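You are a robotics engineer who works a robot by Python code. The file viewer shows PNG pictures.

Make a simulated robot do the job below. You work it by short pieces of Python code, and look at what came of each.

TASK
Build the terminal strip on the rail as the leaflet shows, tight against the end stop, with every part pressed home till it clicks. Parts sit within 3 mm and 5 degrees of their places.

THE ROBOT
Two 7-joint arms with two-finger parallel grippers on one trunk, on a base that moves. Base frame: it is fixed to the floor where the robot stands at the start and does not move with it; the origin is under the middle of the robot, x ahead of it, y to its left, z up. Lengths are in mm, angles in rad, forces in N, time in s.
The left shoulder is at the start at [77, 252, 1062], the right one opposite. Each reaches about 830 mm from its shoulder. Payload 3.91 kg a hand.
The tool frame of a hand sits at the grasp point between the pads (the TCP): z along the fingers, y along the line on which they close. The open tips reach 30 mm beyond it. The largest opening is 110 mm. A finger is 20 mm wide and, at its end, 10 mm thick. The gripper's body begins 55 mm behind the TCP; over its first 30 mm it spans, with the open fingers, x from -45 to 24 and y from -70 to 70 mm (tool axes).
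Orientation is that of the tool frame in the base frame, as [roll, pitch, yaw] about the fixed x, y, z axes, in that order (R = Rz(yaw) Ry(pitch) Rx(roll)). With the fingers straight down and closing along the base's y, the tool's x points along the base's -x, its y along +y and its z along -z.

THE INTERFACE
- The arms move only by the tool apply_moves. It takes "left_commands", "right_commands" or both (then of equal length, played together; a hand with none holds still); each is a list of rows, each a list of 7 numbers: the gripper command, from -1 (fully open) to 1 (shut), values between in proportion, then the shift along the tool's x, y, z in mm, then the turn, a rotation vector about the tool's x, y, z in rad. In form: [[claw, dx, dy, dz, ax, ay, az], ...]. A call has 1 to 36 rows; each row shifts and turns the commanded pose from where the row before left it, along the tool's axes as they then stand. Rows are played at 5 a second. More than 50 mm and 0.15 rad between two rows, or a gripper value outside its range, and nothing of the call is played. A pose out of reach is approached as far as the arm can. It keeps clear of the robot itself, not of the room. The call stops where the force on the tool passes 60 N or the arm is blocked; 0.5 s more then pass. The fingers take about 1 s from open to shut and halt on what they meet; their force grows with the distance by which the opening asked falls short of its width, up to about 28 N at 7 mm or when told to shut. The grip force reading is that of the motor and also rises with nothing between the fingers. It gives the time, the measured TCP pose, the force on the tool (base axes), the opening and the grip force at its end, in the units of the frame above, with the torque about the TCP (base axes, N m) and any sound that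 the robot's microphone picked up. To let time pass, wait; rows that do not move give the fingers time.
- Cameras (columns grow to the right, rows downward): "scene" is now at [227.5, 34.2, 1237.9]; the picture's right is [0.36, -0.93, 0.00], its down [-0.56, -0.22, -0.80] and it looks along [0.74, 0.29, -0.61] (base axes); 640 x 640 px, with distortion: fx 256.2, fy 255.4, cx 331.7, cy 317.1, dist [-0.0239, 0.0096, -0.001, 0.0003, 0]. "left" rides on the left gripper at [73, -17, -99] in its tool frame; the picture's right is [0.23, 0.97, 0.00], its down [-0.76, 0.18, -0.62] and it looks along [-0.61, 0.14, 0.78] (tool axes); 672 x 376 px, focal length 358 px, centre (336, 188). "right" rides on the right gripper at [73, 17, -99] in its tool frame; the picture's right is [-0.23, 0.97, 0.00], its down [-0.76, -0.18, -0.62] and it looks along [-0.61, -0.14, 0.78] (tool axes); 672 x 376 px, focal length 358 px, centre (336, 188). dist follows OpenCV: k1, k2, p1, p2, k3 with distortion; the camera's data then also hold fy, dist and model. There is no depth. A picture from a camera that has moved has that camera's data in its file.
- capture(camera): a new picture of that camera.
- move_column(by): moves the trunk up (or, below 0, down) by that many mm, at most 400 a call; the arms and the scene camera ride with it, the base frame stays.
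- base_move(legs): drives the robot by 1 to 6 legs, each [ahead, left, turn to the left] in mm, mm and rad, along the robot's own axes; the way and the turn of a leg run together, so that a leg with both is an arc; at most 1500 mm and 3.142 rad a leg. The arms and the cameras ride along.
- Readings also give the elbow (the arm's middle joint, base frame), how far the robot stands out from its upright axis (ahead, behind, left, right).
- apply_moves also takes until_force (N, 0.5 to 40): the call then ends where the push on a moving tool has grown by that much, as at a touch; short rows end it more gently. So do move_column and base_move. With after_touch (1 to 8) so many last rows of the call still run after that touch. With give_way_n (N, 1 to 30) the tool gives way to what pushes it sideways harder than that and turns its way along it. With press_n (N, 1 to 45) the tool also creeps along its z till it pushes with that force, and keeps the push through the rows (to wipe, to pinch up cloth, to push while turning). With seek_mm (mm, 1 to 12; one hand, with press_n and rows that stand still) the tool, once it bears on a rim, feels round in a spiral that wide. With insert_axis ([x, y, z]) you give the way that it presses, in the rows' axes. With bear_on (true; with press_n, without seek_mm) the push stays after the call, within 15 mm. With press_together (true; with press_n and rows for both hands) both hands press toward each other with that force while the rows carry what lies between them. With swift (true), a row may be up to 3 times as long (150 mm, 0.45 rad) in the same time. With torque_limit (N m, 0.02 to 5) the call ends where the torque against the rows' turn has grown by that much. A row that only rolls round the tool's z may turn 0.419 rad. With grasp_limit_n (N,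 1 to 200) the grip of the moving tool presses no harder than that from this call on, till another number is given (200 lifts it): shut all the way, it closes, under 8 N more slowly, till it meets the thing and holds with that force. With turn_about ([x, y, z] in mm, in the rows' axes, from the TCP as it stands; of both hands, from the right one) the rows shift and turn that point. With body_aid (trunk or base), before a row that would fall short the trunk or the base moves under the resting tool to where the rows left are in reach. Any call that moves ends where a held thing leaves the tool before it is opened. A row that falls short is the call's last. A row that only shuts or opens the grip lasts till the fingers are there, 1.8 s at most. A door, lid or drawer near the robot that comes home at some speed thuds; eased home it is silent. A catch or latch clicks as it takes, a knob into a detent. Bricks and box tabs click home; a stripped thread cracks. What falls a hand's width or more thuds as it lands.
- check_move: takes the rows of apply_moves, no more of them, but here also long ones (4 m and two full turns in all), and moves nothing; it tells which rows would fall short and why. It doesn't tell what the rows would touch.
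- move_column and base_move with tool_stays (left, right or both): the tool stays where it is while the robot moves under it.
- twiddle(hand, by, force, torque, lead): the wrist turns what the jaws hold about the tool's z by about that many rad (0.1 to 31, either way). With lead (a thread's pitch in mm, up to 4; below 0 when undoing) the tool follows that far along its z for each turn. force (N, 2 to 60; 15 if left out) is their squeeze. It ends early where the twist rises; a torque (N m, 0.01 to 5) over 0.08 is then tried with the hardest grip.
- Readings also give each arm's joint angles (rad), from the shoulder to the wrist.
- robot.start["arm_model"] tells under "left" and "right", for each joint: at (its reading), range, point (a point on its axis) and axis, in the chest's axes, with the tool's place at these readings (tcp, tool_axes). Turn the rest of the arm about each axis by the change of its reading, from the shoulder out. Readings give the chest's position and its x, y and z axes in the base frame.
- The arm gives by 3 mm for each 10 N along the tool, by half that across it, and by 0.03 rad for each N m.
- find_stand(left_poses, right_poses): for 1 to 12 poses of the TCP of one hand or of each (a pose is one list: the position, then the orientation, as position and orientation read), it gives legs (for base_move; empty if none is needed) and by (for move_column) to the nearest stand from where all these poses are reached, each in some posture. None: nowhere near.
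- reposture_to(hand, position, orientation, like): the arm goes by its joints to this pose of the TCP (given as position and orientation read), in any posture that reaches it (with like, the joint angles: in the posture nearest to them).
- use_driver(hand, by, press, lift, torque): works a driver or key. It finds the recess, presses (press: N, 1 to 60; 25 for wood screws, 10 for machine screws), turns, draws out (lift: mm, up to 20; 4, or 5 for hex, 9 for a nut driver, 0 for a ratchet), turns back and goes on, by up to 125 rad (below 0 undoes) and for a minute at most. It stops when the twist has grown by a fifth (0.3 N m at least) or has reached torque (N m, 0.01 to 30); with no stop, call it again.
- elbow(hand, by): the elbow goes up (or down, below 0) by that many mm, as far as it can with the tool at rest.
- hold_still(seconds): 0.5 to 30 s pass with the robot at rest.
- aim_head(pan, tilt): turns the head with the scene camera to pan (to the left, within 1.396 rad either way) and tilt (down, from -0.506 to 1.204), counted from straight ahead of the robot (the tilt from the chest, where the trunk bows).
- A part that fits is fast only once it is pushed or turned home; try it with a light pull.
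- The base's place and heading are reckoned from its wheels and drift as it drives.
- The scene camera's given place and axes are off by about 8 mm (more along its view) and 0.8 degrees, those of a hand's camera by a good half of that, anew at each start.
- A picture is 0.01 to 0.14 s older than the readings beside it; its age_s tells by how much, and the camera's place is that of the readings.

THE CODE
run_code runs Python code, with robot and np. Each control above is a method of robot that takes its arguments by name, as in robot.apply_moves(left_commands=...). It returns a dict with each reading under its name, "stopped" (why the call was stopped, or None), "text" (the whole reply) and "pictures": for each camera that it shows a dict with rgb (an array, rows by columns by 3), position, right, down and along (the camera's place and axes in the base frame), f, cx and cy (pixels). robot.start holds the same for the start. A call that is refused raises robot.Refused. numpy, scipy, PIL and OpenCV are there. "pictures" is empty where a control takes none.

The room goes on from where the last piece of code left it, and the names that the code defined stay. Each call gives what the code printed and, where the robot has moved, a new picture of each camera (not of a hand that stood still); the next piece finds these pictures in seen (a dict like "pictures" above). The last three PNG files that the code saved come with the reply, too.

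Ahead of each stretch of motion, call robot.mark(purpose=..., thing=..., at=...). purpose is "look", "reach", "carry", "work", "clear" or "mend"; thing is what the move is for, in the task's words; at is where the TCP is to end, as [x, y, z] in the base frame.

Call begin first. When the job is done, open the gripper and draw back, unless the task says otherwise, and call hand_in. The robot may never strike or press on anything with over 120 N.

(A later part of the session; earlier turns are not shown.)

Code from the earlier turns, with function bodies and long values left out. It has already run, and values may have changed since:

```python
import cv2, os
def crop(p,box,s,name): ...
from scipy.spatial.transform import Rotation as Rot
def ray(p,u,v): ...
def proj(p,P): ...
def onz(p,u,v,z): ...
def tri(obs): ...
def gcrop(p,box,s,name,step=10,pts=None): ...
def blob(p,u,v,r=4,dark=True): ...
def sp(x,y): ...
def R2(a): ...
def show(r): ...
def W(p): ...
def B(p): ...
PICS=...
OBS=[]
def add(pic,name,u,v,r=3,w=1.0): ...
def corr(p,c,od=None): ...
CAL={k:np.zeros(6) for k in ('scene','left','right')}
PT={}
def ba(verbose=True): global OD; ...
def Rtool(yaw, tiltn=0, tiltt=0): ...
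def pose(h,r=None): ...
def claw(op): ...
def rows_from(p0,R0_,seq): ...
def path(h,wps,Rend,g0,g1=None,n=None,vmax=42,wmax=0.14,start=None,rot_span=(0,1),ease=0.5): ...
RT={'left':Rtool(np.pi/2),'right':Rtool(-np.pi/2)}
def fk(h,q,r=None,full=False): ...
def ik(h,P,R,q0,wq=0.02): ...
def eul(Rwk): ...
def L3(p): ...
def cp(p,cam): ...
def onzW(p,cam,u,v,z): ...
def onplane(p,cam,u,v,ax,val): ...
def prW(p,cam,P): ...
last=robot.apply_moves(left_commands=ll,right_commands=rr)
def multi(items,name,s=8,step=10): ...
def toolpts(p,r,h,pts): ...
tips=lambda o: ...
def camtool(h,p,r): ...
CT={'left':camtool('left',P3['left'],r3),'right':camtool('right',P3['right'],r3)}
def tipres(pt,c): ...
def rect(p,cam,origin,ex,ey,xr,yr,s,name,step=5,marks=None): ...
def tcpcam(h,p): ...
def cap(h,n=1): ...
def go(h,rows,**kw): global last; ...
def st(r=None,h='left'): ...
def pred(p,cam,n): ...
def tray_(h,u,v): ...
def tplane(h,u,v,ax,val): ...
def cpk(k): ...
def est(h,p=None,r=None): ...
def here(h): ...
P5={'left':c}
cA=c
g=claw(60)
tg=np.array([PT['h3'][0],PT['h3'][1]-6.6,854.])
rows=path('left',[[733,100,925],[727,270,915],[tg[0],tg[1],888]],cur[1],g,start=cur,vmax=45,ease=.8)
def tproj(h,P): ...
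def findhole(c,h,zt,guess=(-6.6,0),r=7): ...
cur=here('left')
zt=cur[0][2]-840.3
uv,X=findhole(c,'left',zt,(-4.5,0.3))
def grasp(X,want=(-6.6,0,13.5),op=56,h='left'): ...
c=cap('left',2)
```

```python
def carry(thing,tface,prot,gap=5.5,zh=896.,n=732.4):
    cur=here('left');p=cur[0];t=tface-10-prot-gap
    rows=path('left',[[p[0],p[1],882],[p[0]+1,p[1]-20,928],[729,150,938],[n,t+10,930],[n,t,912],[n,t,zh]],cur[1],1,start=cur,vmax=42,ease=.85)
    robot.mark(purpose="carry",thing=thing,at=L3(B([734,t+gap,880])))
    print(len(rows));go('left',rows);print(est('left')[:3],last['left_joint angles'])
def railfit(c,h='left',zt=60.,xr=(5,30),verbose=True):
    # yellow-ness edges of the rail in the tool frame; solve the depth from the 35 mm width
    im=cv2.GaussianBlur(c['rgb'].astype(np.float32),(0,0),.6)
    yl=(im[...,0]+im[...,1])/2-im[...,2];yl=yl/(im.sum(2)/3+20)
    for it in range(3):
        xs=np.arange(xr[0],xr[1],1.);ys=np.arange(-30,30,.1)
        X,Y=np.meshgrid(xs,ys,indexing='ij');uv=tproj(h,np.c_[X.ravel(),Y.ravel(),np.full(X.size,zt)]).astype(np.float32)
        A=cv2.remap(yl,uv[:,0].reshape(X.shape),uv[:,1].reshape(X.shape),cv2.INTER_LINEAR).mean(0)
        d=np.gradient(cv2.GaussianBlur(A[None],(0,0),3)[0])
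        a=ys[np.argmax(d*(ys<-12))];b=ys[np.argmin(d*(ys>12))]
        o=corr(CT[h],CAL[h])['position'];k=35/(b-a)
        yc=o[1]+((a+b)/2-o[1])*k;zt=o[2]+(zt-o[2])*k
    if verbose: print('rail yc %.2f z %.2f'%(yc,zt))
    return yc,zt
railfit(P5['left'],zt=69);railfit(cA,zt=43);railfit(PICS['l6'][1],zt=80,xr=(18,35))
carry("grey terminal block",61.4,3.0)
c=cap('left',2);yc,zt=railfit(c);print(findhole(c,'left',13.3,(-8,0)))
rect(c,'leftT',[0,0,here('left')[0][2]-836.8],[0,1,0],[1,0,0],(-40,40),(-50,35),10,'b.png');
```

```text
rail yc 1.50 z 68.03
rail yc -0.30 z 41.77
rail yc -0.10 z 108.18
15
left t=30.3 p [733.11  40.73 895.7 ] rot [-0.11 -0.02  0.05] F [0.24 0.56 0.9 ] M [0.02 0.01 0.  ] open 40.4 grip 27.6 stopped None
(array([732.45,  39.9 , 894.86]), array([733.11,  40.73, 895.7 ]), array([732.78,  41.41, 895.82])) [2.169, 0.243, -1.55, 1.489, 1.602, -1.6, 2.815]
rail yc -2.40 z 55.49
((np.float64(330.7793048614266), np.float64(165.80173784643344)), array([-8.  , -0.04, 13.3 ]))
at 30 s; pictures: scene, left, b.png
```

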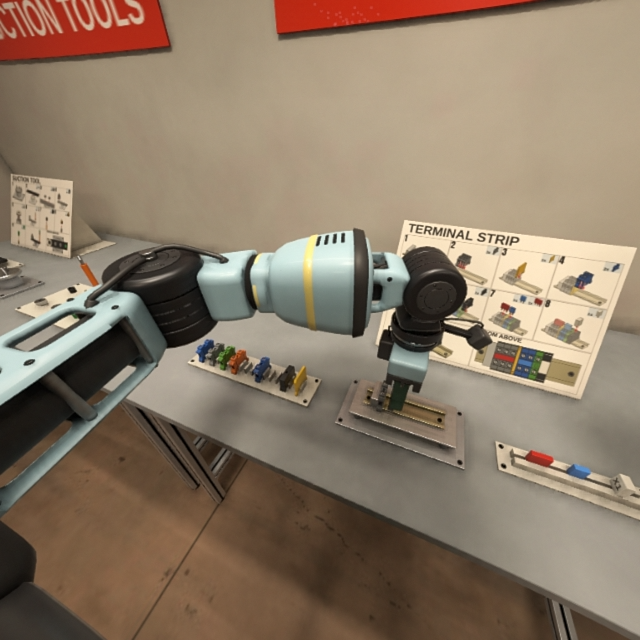

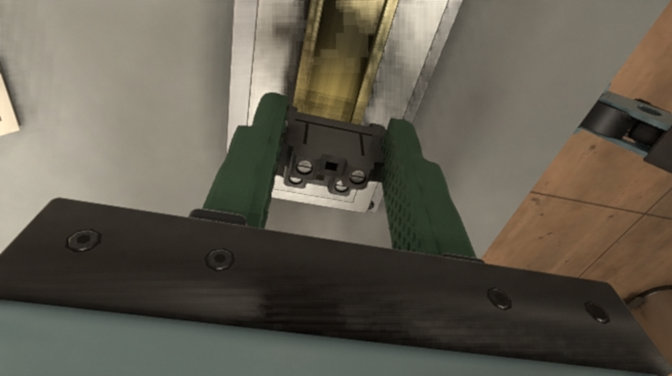

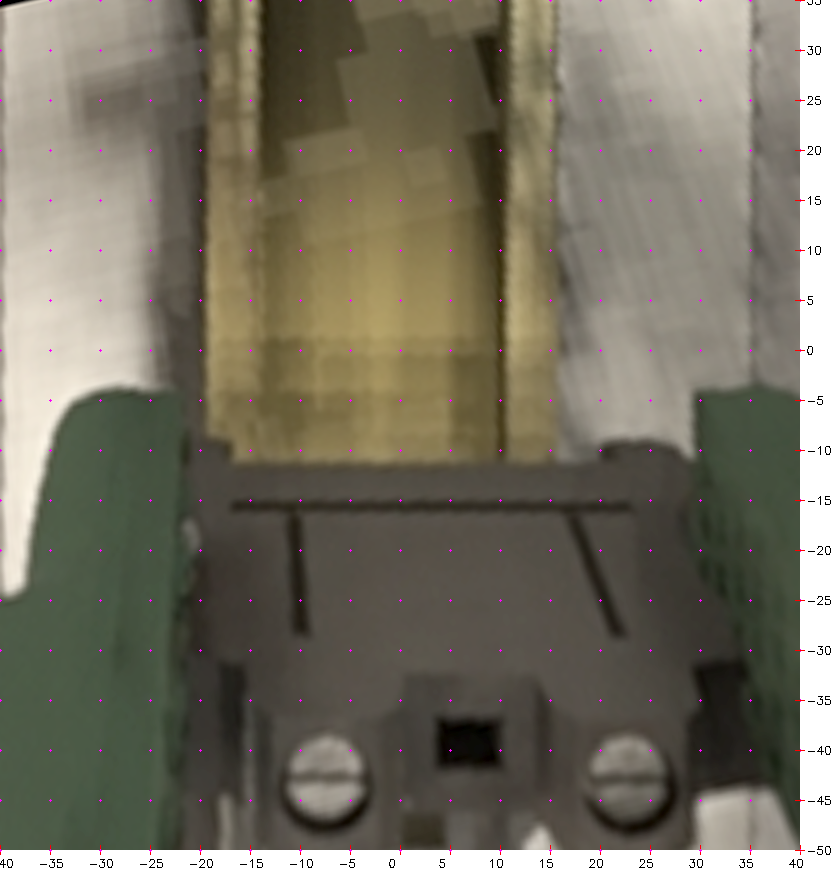

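```python
def railfit(c,zt,h='left',xr=(0,25)):
    im=cv2.GaussianBlur(c['rgb'].astype(np.float32),(0,0),.6)
    yl=(im[...,0]+im[...,1])/2-im[...,2];yl=yl/(im.sum(2)/3+20)
    xs=np.arange(xr[0],xr[1],1.);ys=np.arange(-30,30,.1)
    X,Y=np.meshgrid(xs,ys,indexing='ij');uv=tproj(h,np.c_[X.ravel(),Y.ravel(),np.full(X.size,zt)]).astype(np.float32)
    A=cv2.remap(yl,uv[:,0].reshape(X.shape),uv[:,1].reshape(X.shape),cv2.INTER_LINEAR).mean(0)
    d=np.gradient(cv2.GaussianBlur(A[None],(0,0),3)[0])
    a=ys[np.argmax(d*(ys<-12))];b=ys[np.argmin(d*(ys>12))]
    print('rail edges %.1f %.1f centre %.2f width %.1f'%(a,b,(a+b)/2,b-a));return (a+b)/2
railfit(c,58.7)
def sidle(dx,dy,dz,nf=14):
    rows=[[1,dx*.35,dy*.6,dz*.55,0,0,0],[1,dx*.45,dy*.4,dz*.45,0,0,0],[1,dx*.2,0,0,0,0,0]]
    go('left',[[float(x) for x in r] for r in rows])
    go('left',[[1,-.5,0,0,0,0,0]]*nf,until_force=2.0)
    c=cap('left',2);print(est('left')[:3]);zt=here('left')[0][2]-836.8
    railfit(c,zt);rect(c,'leftT',[0,0,zt],[0,1,0],[1,0,0],(-40,40),(-50,30),10,'b.png');return c
c=sidle(-5,-1.85,8.3);print(findhole(c,'left',13.3,(-8,0)))
```

```text
rail edges -20.1 15.8 centre -2.15 width 35.9
left t=31.2 p [734.96  47.28 887.2 ] rot [-0.11 -0.02 -0.07] F [ 0.39 -0.09 -1.4 ] M [-0.05  0.    0.01] open 40.4 grip 27.9 stopped None
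left t=33.4 p [733.72  49.84 887.  ] rot [-0.11 -0.02 -0.07] F [ 0.31 -1.31  0.1 ] M [-0.03 -0.07 -0.01] open 40.4 grip 28.1 stopped stopped in row 9 (left hand): the force on the tool changed by as much as was asked; the commanded pose now lies on the row's line, as far along as the tool got
    ["stopped in row 9 (left hand): the force on the tool changed by as much as was asked; the commanded pose now lies on the row's line, as far along as the tool got"]
(array([732.88,  48.74, 885.5 ]), array([733.72,  49.84, 887.  ]), array([734.21,  49.51, 887.39]))
rail edges -18.2 17.2 centre -0.50 width 35.4
((np.float64(330.7842323651452), np.float64(165.7654881736194)), array([-7.98, -0.04, 13.3 ]))
at 33 s; pictures: scene, left, b.png
```

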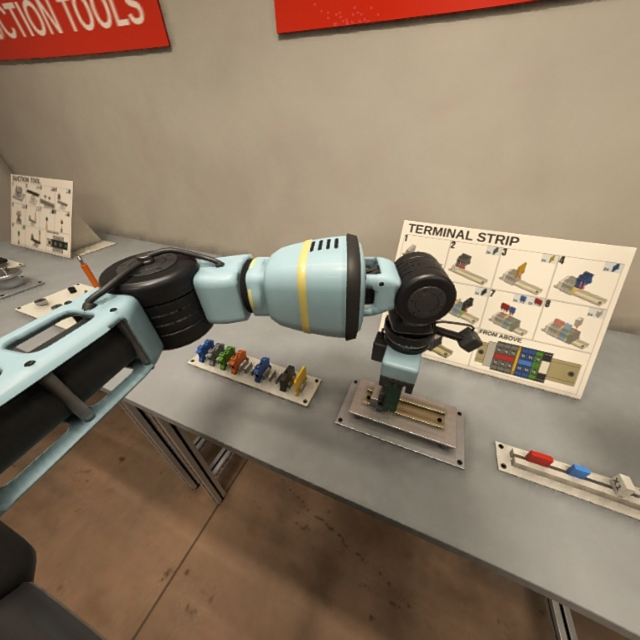

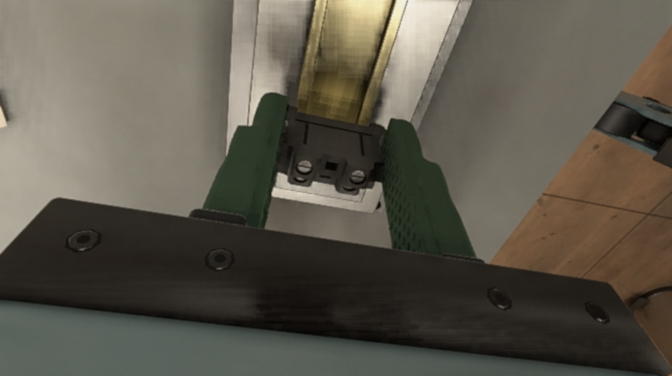

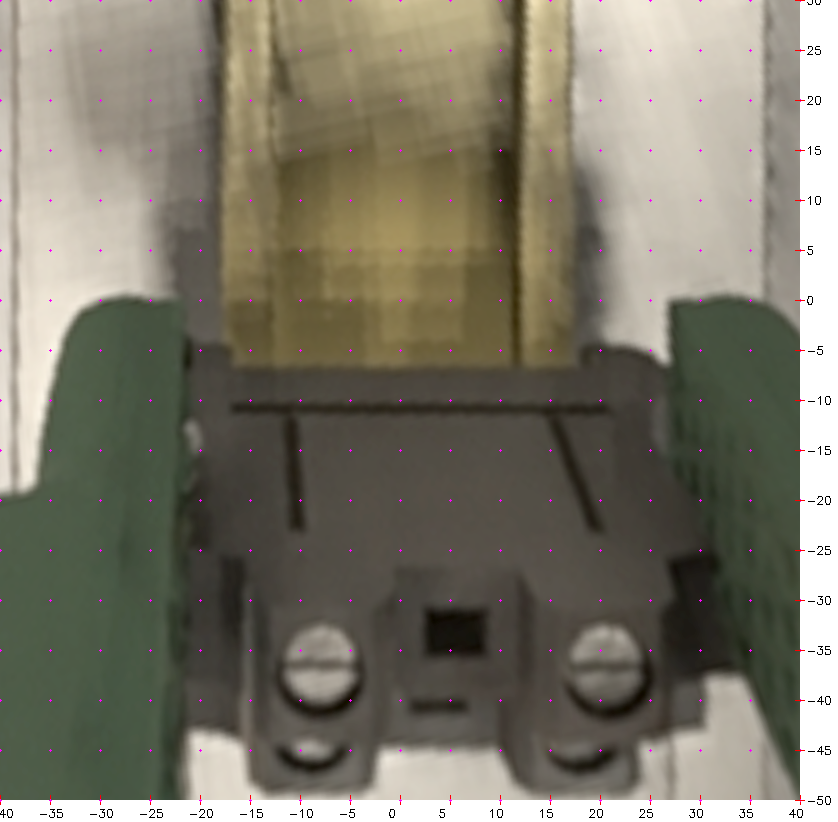

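```python
def press(thing,dy=0.,dx=-.3,n=10):
    p=here('left')[0]
    robot.mark(purpose="work",thing=thing,at=L3(B([p[0],p[1],880])))
    go('left',[[1,float(dx),float(dy),2.5,0,0,0]]+[[1,0,0,1.5,0,0,0]]*n,until_force=24.0)
    c=cap('left',2);print(est('left')[:3]);gcrop(c,(230,60,450,220),6,'a.png',10);return c
c=press("grey terminal block",-.25);print(findhole(c,'left',13.3,(-8,0)))
```

```text
left t=35.8 p [733.92  49.38 880.1 ] rot [-0.11 -0.09  0.05] F [-2.3   1.16 19.  ] M [0.1  0.08 0.  ] open 40.4 grip 27.3 stopped None
    ['heard: snap']
(array([734.86,  47.46, 878.59]), array([733.92,  49.38, 880.1 ]), array([733.49,  49.13, 878.45]))
((np.float64(330.85161174140103), np.float64(166.24144606519)), array([-8.2 ,  0.03, 13.3 ]))
at 36 s; pictures: scene, left, a.png
```

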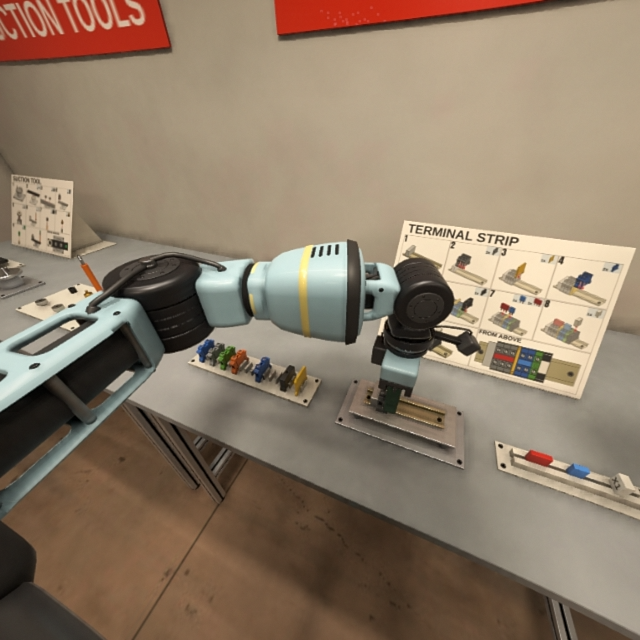

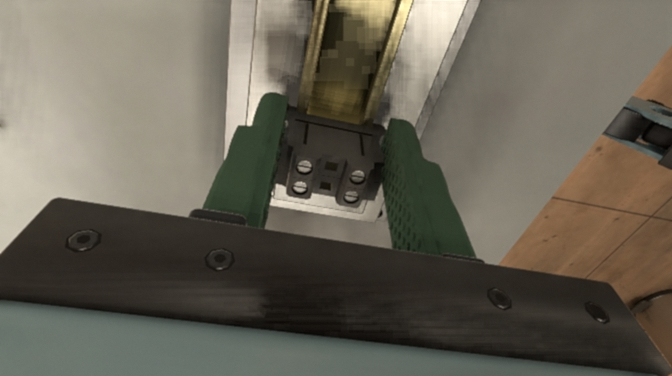

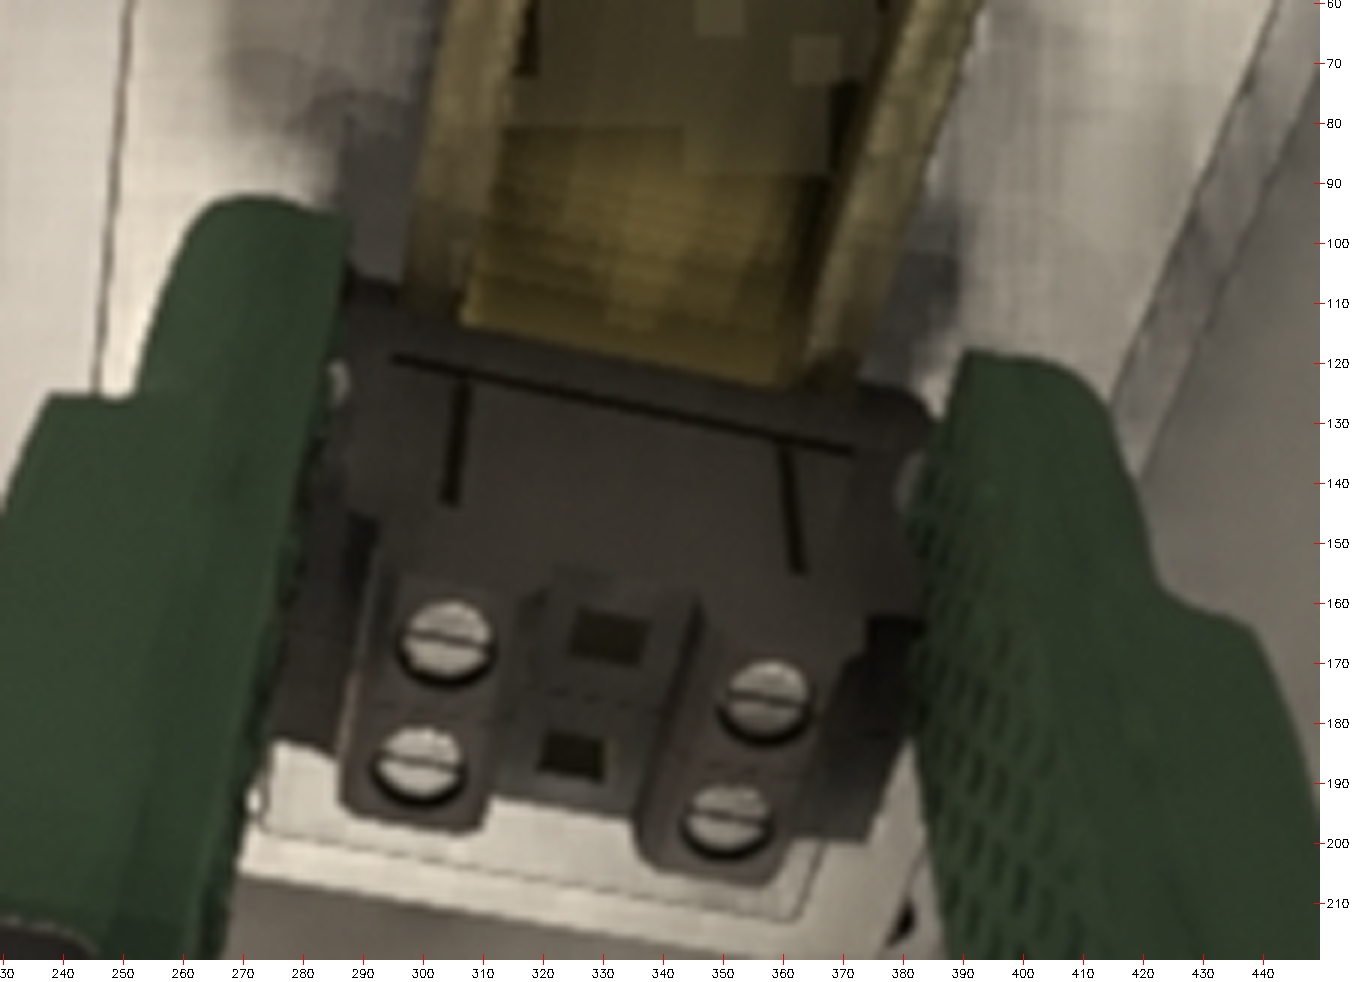

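```python
a=findhole(c,'left',13.3,(-8,0),6);b=findhole(c,'left',13.3,(-18,0),6);print(a,b,a[1]-b[1])
def leave(thing,nxt,tg,zh=888.,op=60,unload=9.5):
    p=here('left')[0];g=claw(op)
    robot.mark(purpose="clear",thing=thing,at=L3(B([p[0],p[1],905])))
    go('left',[[1,0,0,-unload,0,0,0],[g,0,0,0,0,0,0]])
    cur=here('left');p=cur[0]
    robot.mark(purpose="reach",thing=nxt,at=L3(B(tg)))
    rows=path('left',[[p[0],p[1],905],[p[0],p[1]+25,926],[729,(p[1]+tg[1])/2,925],[tg[0],tg[1]-25,905],[tg[0],tg[1],zh]],cur[1],g,start=cur,vmax=45,ease=.8)
    print(len(rows));go('left',rows);print(est('left')[:3],last['left_joint angles'])
if abs(a[1][0]-b[1][0]-10)<.5:
    leave("grey terminal block","grey terminal block",np.array([PT['h6'][0],PT['h6'][1]-7.6,854.]))
    c=cap('left',2);cur=here('left');zt=cur[0][2]-840.3
    for gx in (-6,24,-36): print(findhole(c,'left',zt,(gx,0.3),6))
    rect(c,'leftT',[0,0,zt],[0,1,0],[1,0,0],(-35,35),(-45,35),10,'b.png');
```

```text
((np.float64(330.9755520504732), np.float64(166.5304942166141)), array([-8.33,  0.11, 13.3 ])) ((np.float64(324.98072022160665), np.float64(185.51705263157893)), array([-18.19,  -0.21,  13.3 ])) [9.86 0.32 0.  ]
left t=36.6 p [735.45  48.91 877.5 ] rot [-0.17  0.32 -0.18] F [0.69 1.17 0.4 ] M [-0.04 -0.02  0.  ] open 60.4 grip 0.1 stopped None
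14
left t=39.8 p [726.34 429.61 889.1 ] rot [-0.06  0.26 -0.13] F [ 1.36 -0.32  0.1 ] M [-0.01  0.01 -0.01] open 60.4 grip 0.1 stopped None
(array([725.7 , 429.07, 889.48]), array([726.34, 429.61, 889.1 ]), array([725.  , 431.13, 890.58])) [2.122, 1.122, -1.513, 1.649, 1.573, -1.623, 2.094]
((np.float64(331.92424532638677), np.float64(120.49373659209317)), array([-7.33,  0.19, 49.42]))
((np.float64(348.08761480403746), np.float64(56.99927252887151)), array([23.13,  0.28, 49.42]))
((np.float64(319.13494994654485), np.float64(171.2835066575955)), array([-37.67,   0.17,  49.42]))
at 40 s; pictures: scene, left, b.png
```

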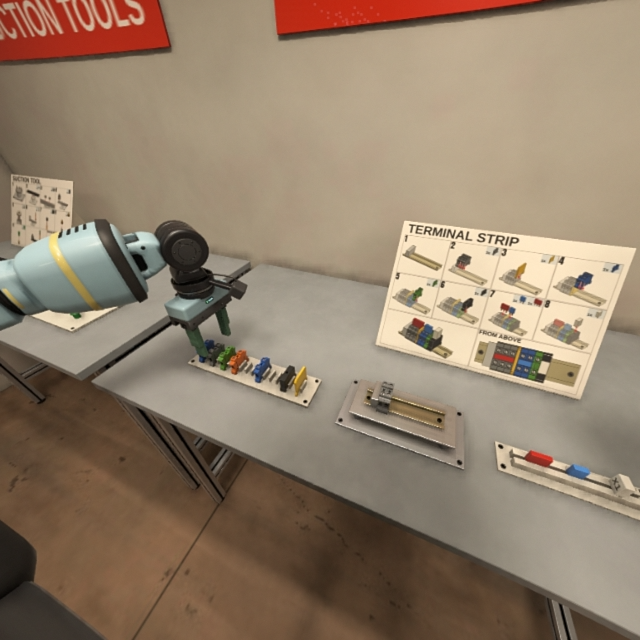

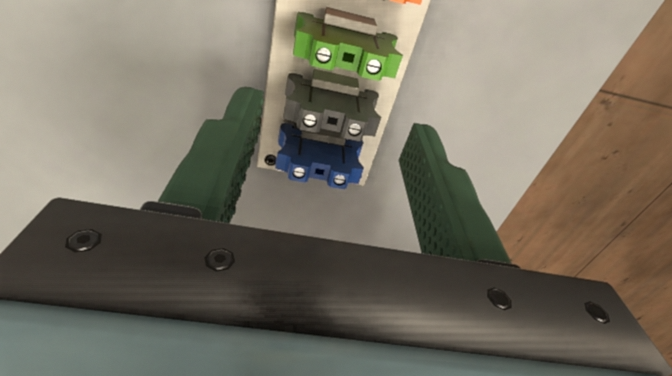

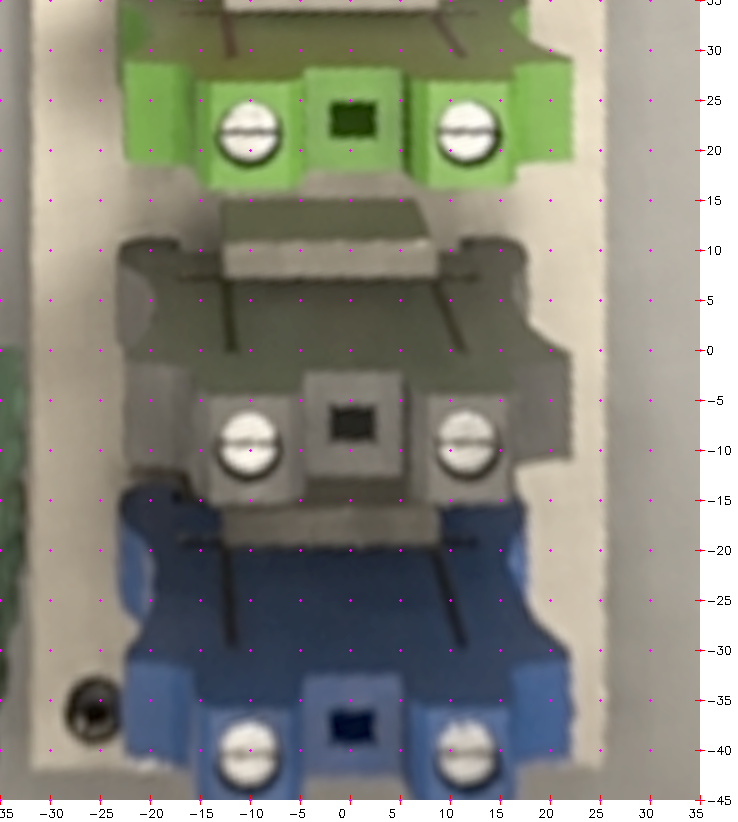

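```python
RC={'left':Rot.from_rotvec(np.radians([-.1,.03,-.03])).as_matrix()@RT['left']}
def here(h):
    a,b,c_,R=est(h);return (a+b+c_)/3,RC.get(h,R)
X=findhole(c,'left',48.1,(-6.5,0.3),6)[1];print(X)
grasp(X,want=(-6.4,0,13.5))
c=cap('left',2);H=findhole(c,'left',13.5);print(H,est('left')[:3])
rect(c,'leftT',[H[1][0]+5,0,0],[0,1,0],[0,0,-1],(-35,35),(-55,0),14,'c.png');
```

```text
[-6.64  0.04 48.1 ]
left t=41.4 p [727.76 432.15 855.5 ] rot [ 0.06  0.26 -0.13] F [-0.55 -0.59 -0.6 ] M [0. 0. 0.] open 40.4 grip 27.5 stopped None
((np.float64(332.24387270906794), np.float64(160.38827216925688)), array([-5.5 , -0.01, 13.5 ])) (array([725.31, 431.21, 854.22]), array([727.76, 432.15, 855.5 ]), array([725.44, 432.14, 855.87]))
at 41 s; pictures: scene, left, c.png
```

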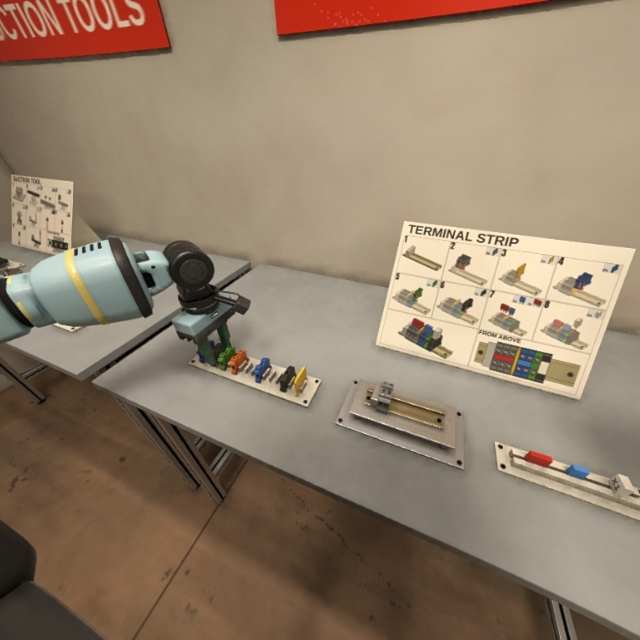

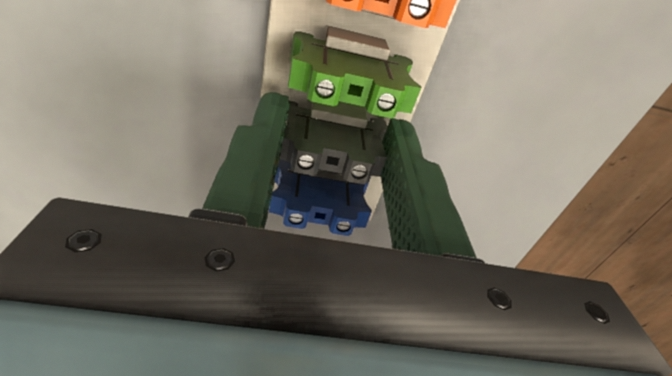

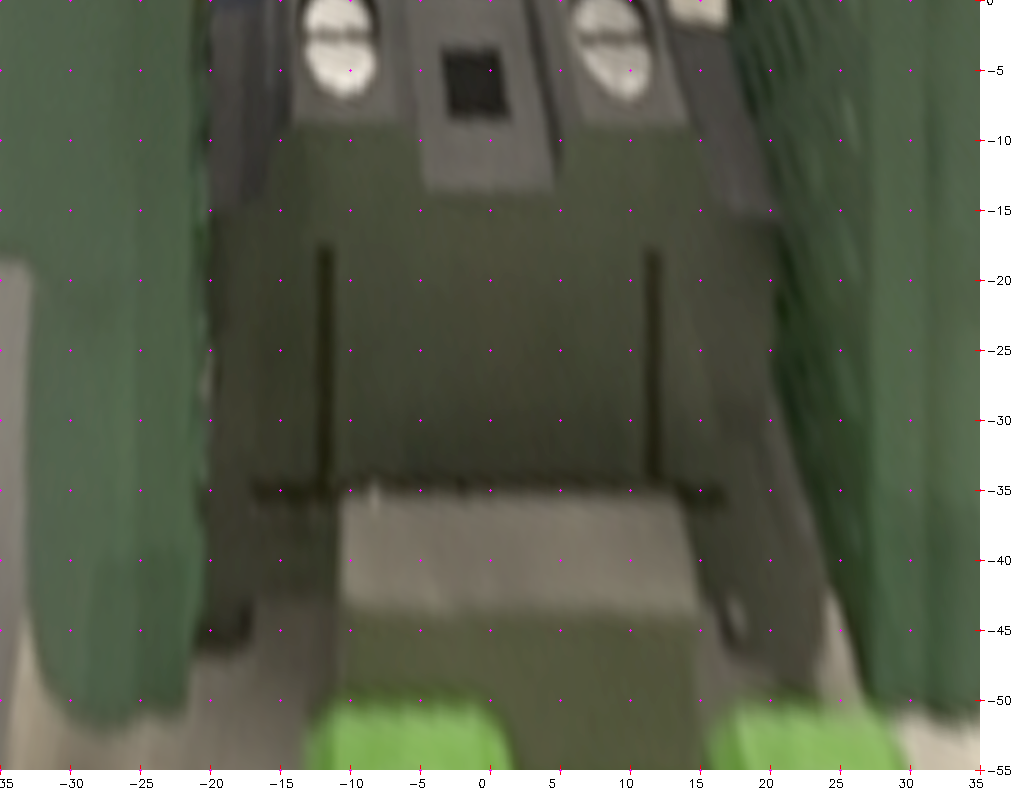

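```python
for z in (13.5,14.5): print(z,[findhole(c,'left',z,(gx,0),r)[1] for gx,r in((24.5,8),(-5.5,7),(-35.5,6))])
carry("grey terminal block",52.0,0.8,gap=4.5,n=733.2)
c=cap('left',2);zt=here('left')[0][2]-836.8;yc=railfit(c,zt);print(findhole(c,'left',13.8,(-5.7,0)),here('left')[0])
rect(c,'leftT',[0,0,zt],[0,1,0],[1,0,0],(-40,40),(-50,35),10,'b.png');
```

```text
13.5 [array([24.49,  1.21, 13.5 ]), array([-5.5 , -0.01, 13.5 ]), array([-35.28,   1.05,  13.5 ])]
14.5 [array([24.09,  1.37, 14.5 ]), array([-6.16,  0.13, 14.5 ]), array([-36.21,   1.21,  14.5 ])]
19
left t=45.6 p [732.63  34.37 894.8 ] rot [ 0.06  0.26 -0.13] F [-0.24 -0.56  0.  ] M [-0.05  0.02 -0.03] open 40.4 grip 27.7 stopped None
(array([731.19,  33.4 , 894.1 ]), array([732.63,  34.37, 894.8 ]), array([731.84,  35.27, 895.05])) [2.147, 0.222, -1.538, 1.471, 1.588, -1.611, 2.817]
rail edges -21.4 14.5 centre -3.45 width 35.9
((np.float64(332.13764291996483), np.float64(160.33570800351802)), array([-5.68, -0.02, 13.8 ])) [731.89  34.35 894.65]
at 46 s; pictures: scene, left, b.png
```

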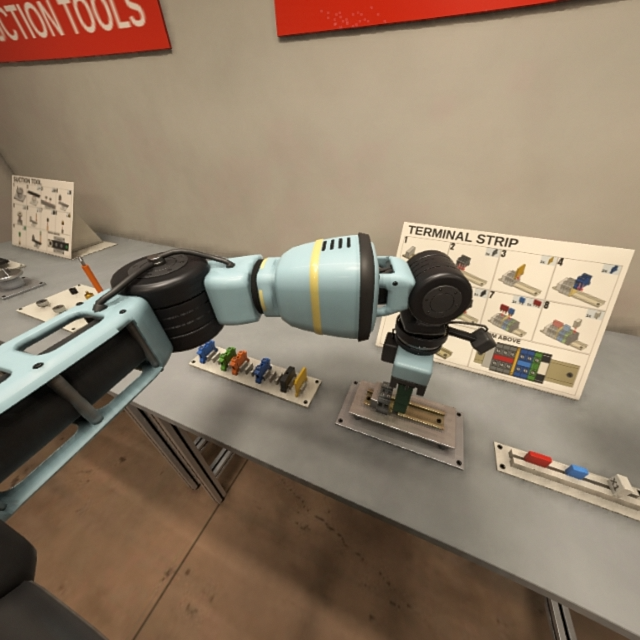

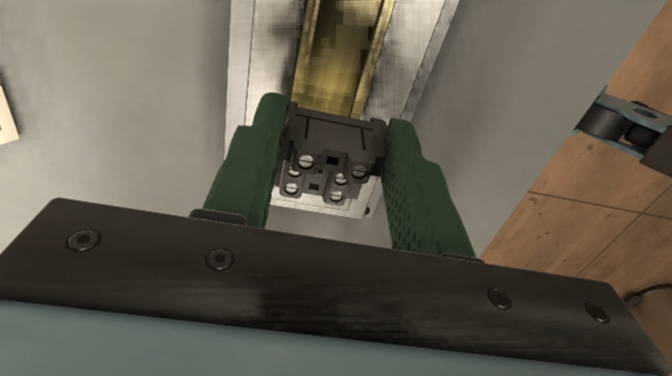

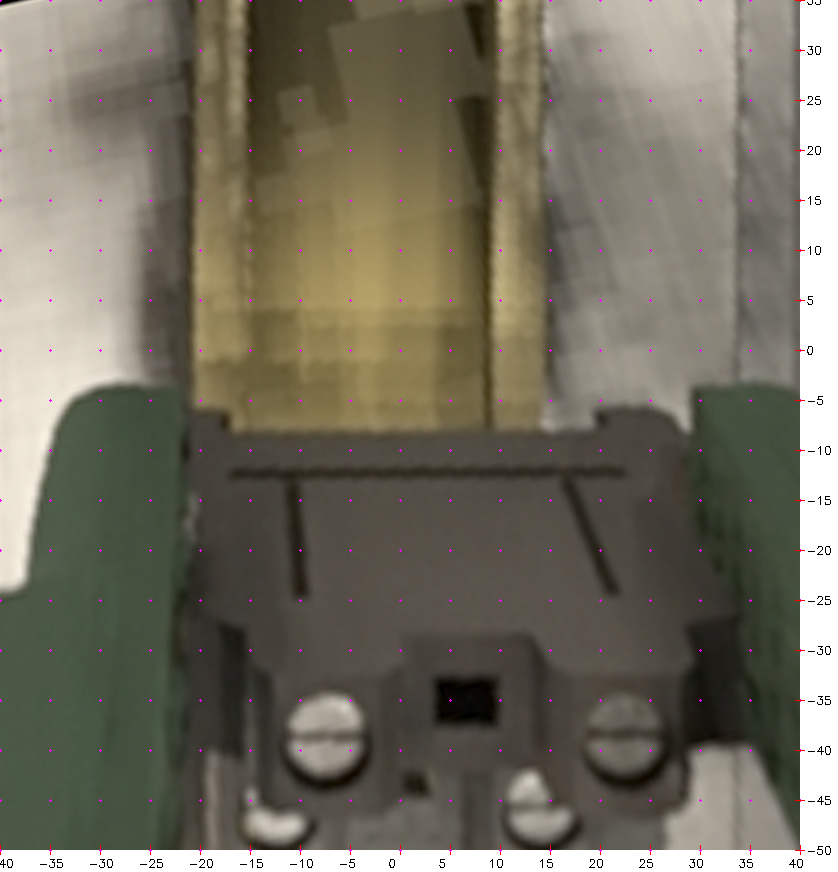

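```python
c=sidle(-4.3,-3.2,7.2);print(findhole(c,'left',13.8,(-5.7,0)))
```

```text
left t=46.6 p [735.32  38.36 889.  ] rot [ 0.06  0.26 -0.13] F [-0.3   0.48 -0.4 ] M [ 0.03 -0.02 -0.05] open 40.4 grip 27.9 stopped None
left t=48.8 p [733.72  39.87 887.9 ] rot [-0.06  0.26 -0.13] F [ 0.15 -0.65 -0.3 ] M [-0.   -0.02 -0.02] open 40.4 grip 28.0 stopped stopped in row 8 (left hand): the force on the tool changed by as much as was asked; the commanded pose now lies on the row's line, as far along as the tool got
    ["stopped in row 8 (left hand): the force on the tool changed by as much as was asked; the commanded pose now lies on the row's line, as far along as the tool got"]
(array([733.69,  40.83, 888.29]), array([733.72,  39.87, 887.9 ]), array([734.58,  41.51, 888.59]))
rail edges -18.0 17.4 centre -0.30 width 35.4
((np.float64(332.1997841543931), np.float64(160.31862620619603)), array([-5.67,  0.01, 13.8 ]))
at 49 s; pictures: scene, left, b.png
```

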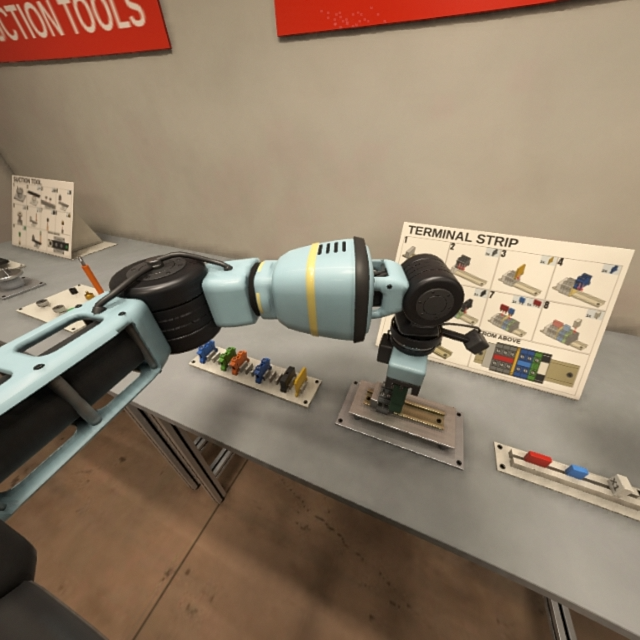

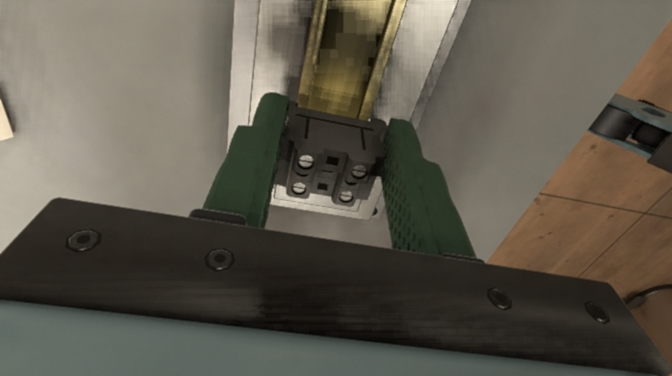

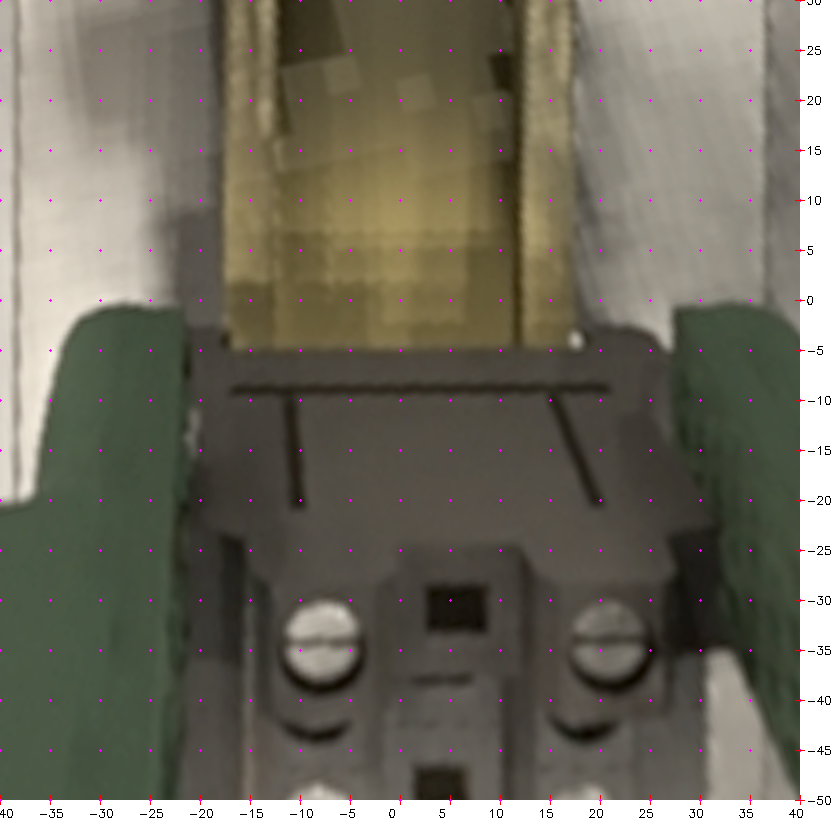

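```python
c=press("grey terminal block",-.1,-.4)
print([findhole(c,'left',13.8,(gx,0),r)[1] for gx,r in((-5.7,6),(-15.7,6),(-25.7,5))])
```

```text
left t=51.3 p [735.71  40.01 879.4 ] rot [-0.06  0.26 -0.13] F [-2.88 -2.2  17.6 ] M [0.12 0.15 0.01] open 40.4 grip 28.2 stopped None
    ['heard: snap']
(array([732.97,  40.1 , 879.05]), array([735.71,  40.01, 879.4 ]), array([734.73,  40.43, 879.85]))
[array([-6.04,  0.54, 13.8 ]), array([-15.94,  -0.03,  13.8 ]), array([-26.07,   0.09,  13.8 ])]
at 51 s; pictures: scene, left, a.png
```

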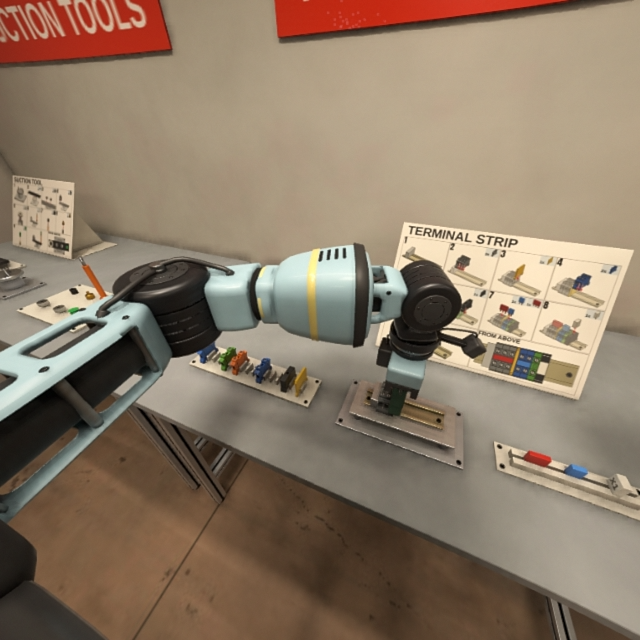

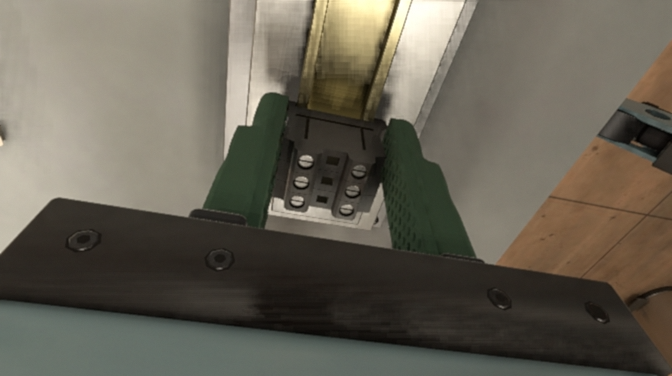

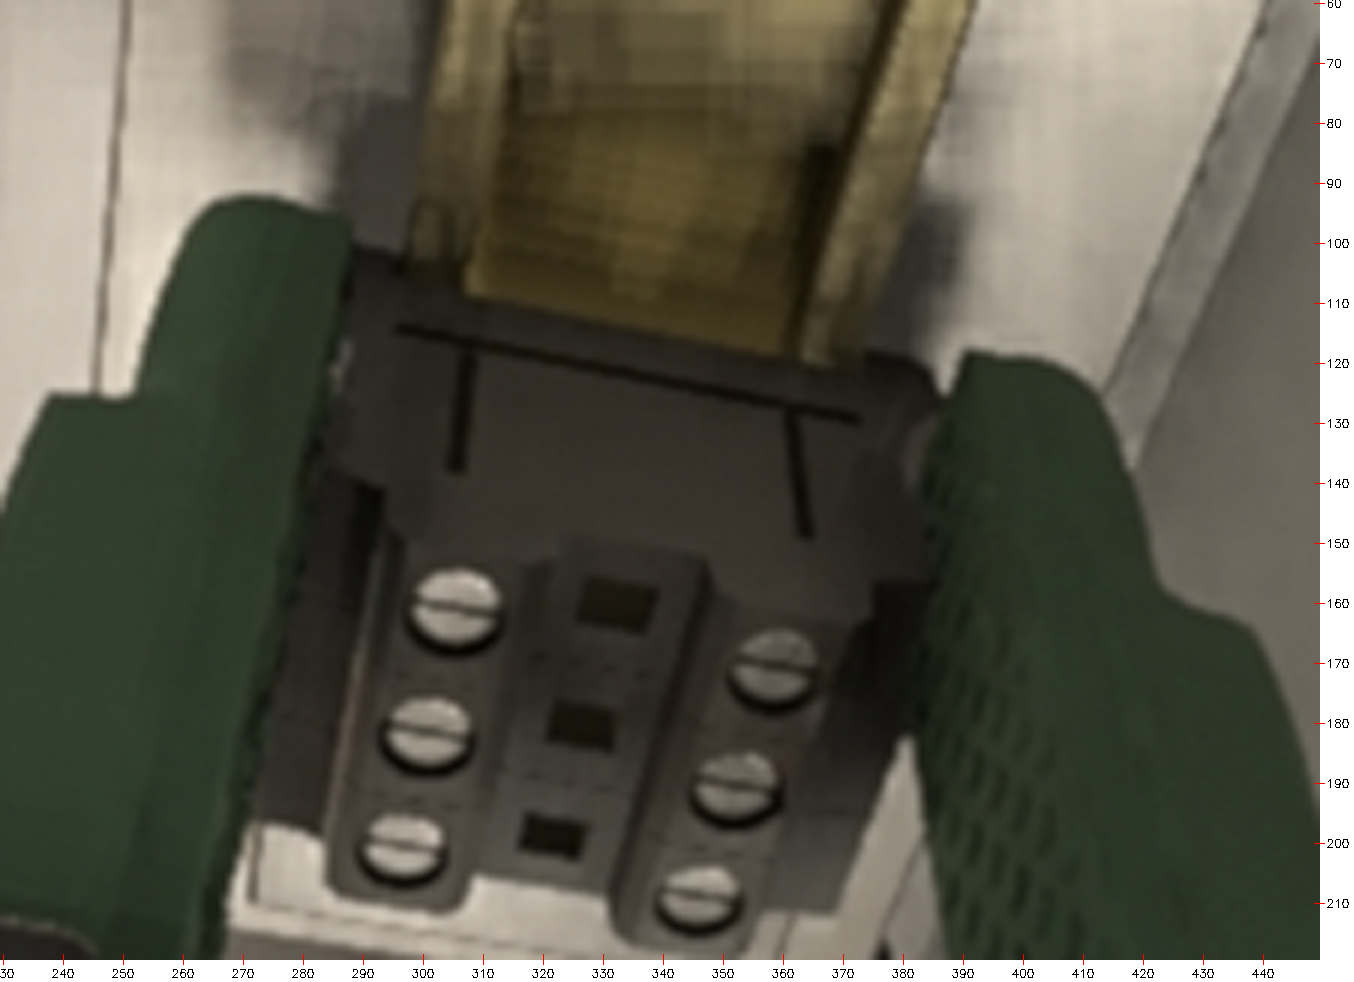

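```python
p=here('left')[0];g=claw(64)
robot.mark(purpose="clear",thing="grey terminal block",at=L3(B([p[0],p[1],905])))
go('left',[[1,0,0,-8.5,0,0,0],[g,0,0,0,0,0,0]])
cur=here('left');p=cur[0]
robot.mark(purpose="reach",thing="yellow partition plate",at=L3(B([724.8,219,858])))
rows=path('left',[[p[0],p[1],905],[p[0],p[1]+25,922],[728,140,920],[724.8,200,902]],cur[1],g,start=cur,vmax=42,ease=.8)
go('left',rows);print(est('left')[:3])
c=cap('left',3);PICS['l8']=('left',c,1)
gcrop(c,(250,60,420,230),6,'a.png',10)
rect(c,'left',[724.8,224.5,0],[1,0,0],[0,0,1],(-35,35),(795,865),13,'b.png');
```

```text
left t=52.0 p [734.42  42.37 878.4 ] rot [-0.06  0.26 -0.13] F [-0.29 -0.34 -0.6 ] M [ 0.01 -0.01 -0.03] open 64.5 grip 0.0 stopped None
left t=53.7 p [723.76 201.69 901.  ] rot [-0.11  0.21 -0.24] F [-0.2   0.46 -0.6 ] M [ 0.02 -0.01  0.04] open 64.5 grip 0.0 stopped None
(array([725.07, 200.68, 901.79]), array([723.76, 201.69, 901.  ]), array([723.76, 200.15, 903.35]))
at 54 s; pictures: scene, left, a.png, b.png
```

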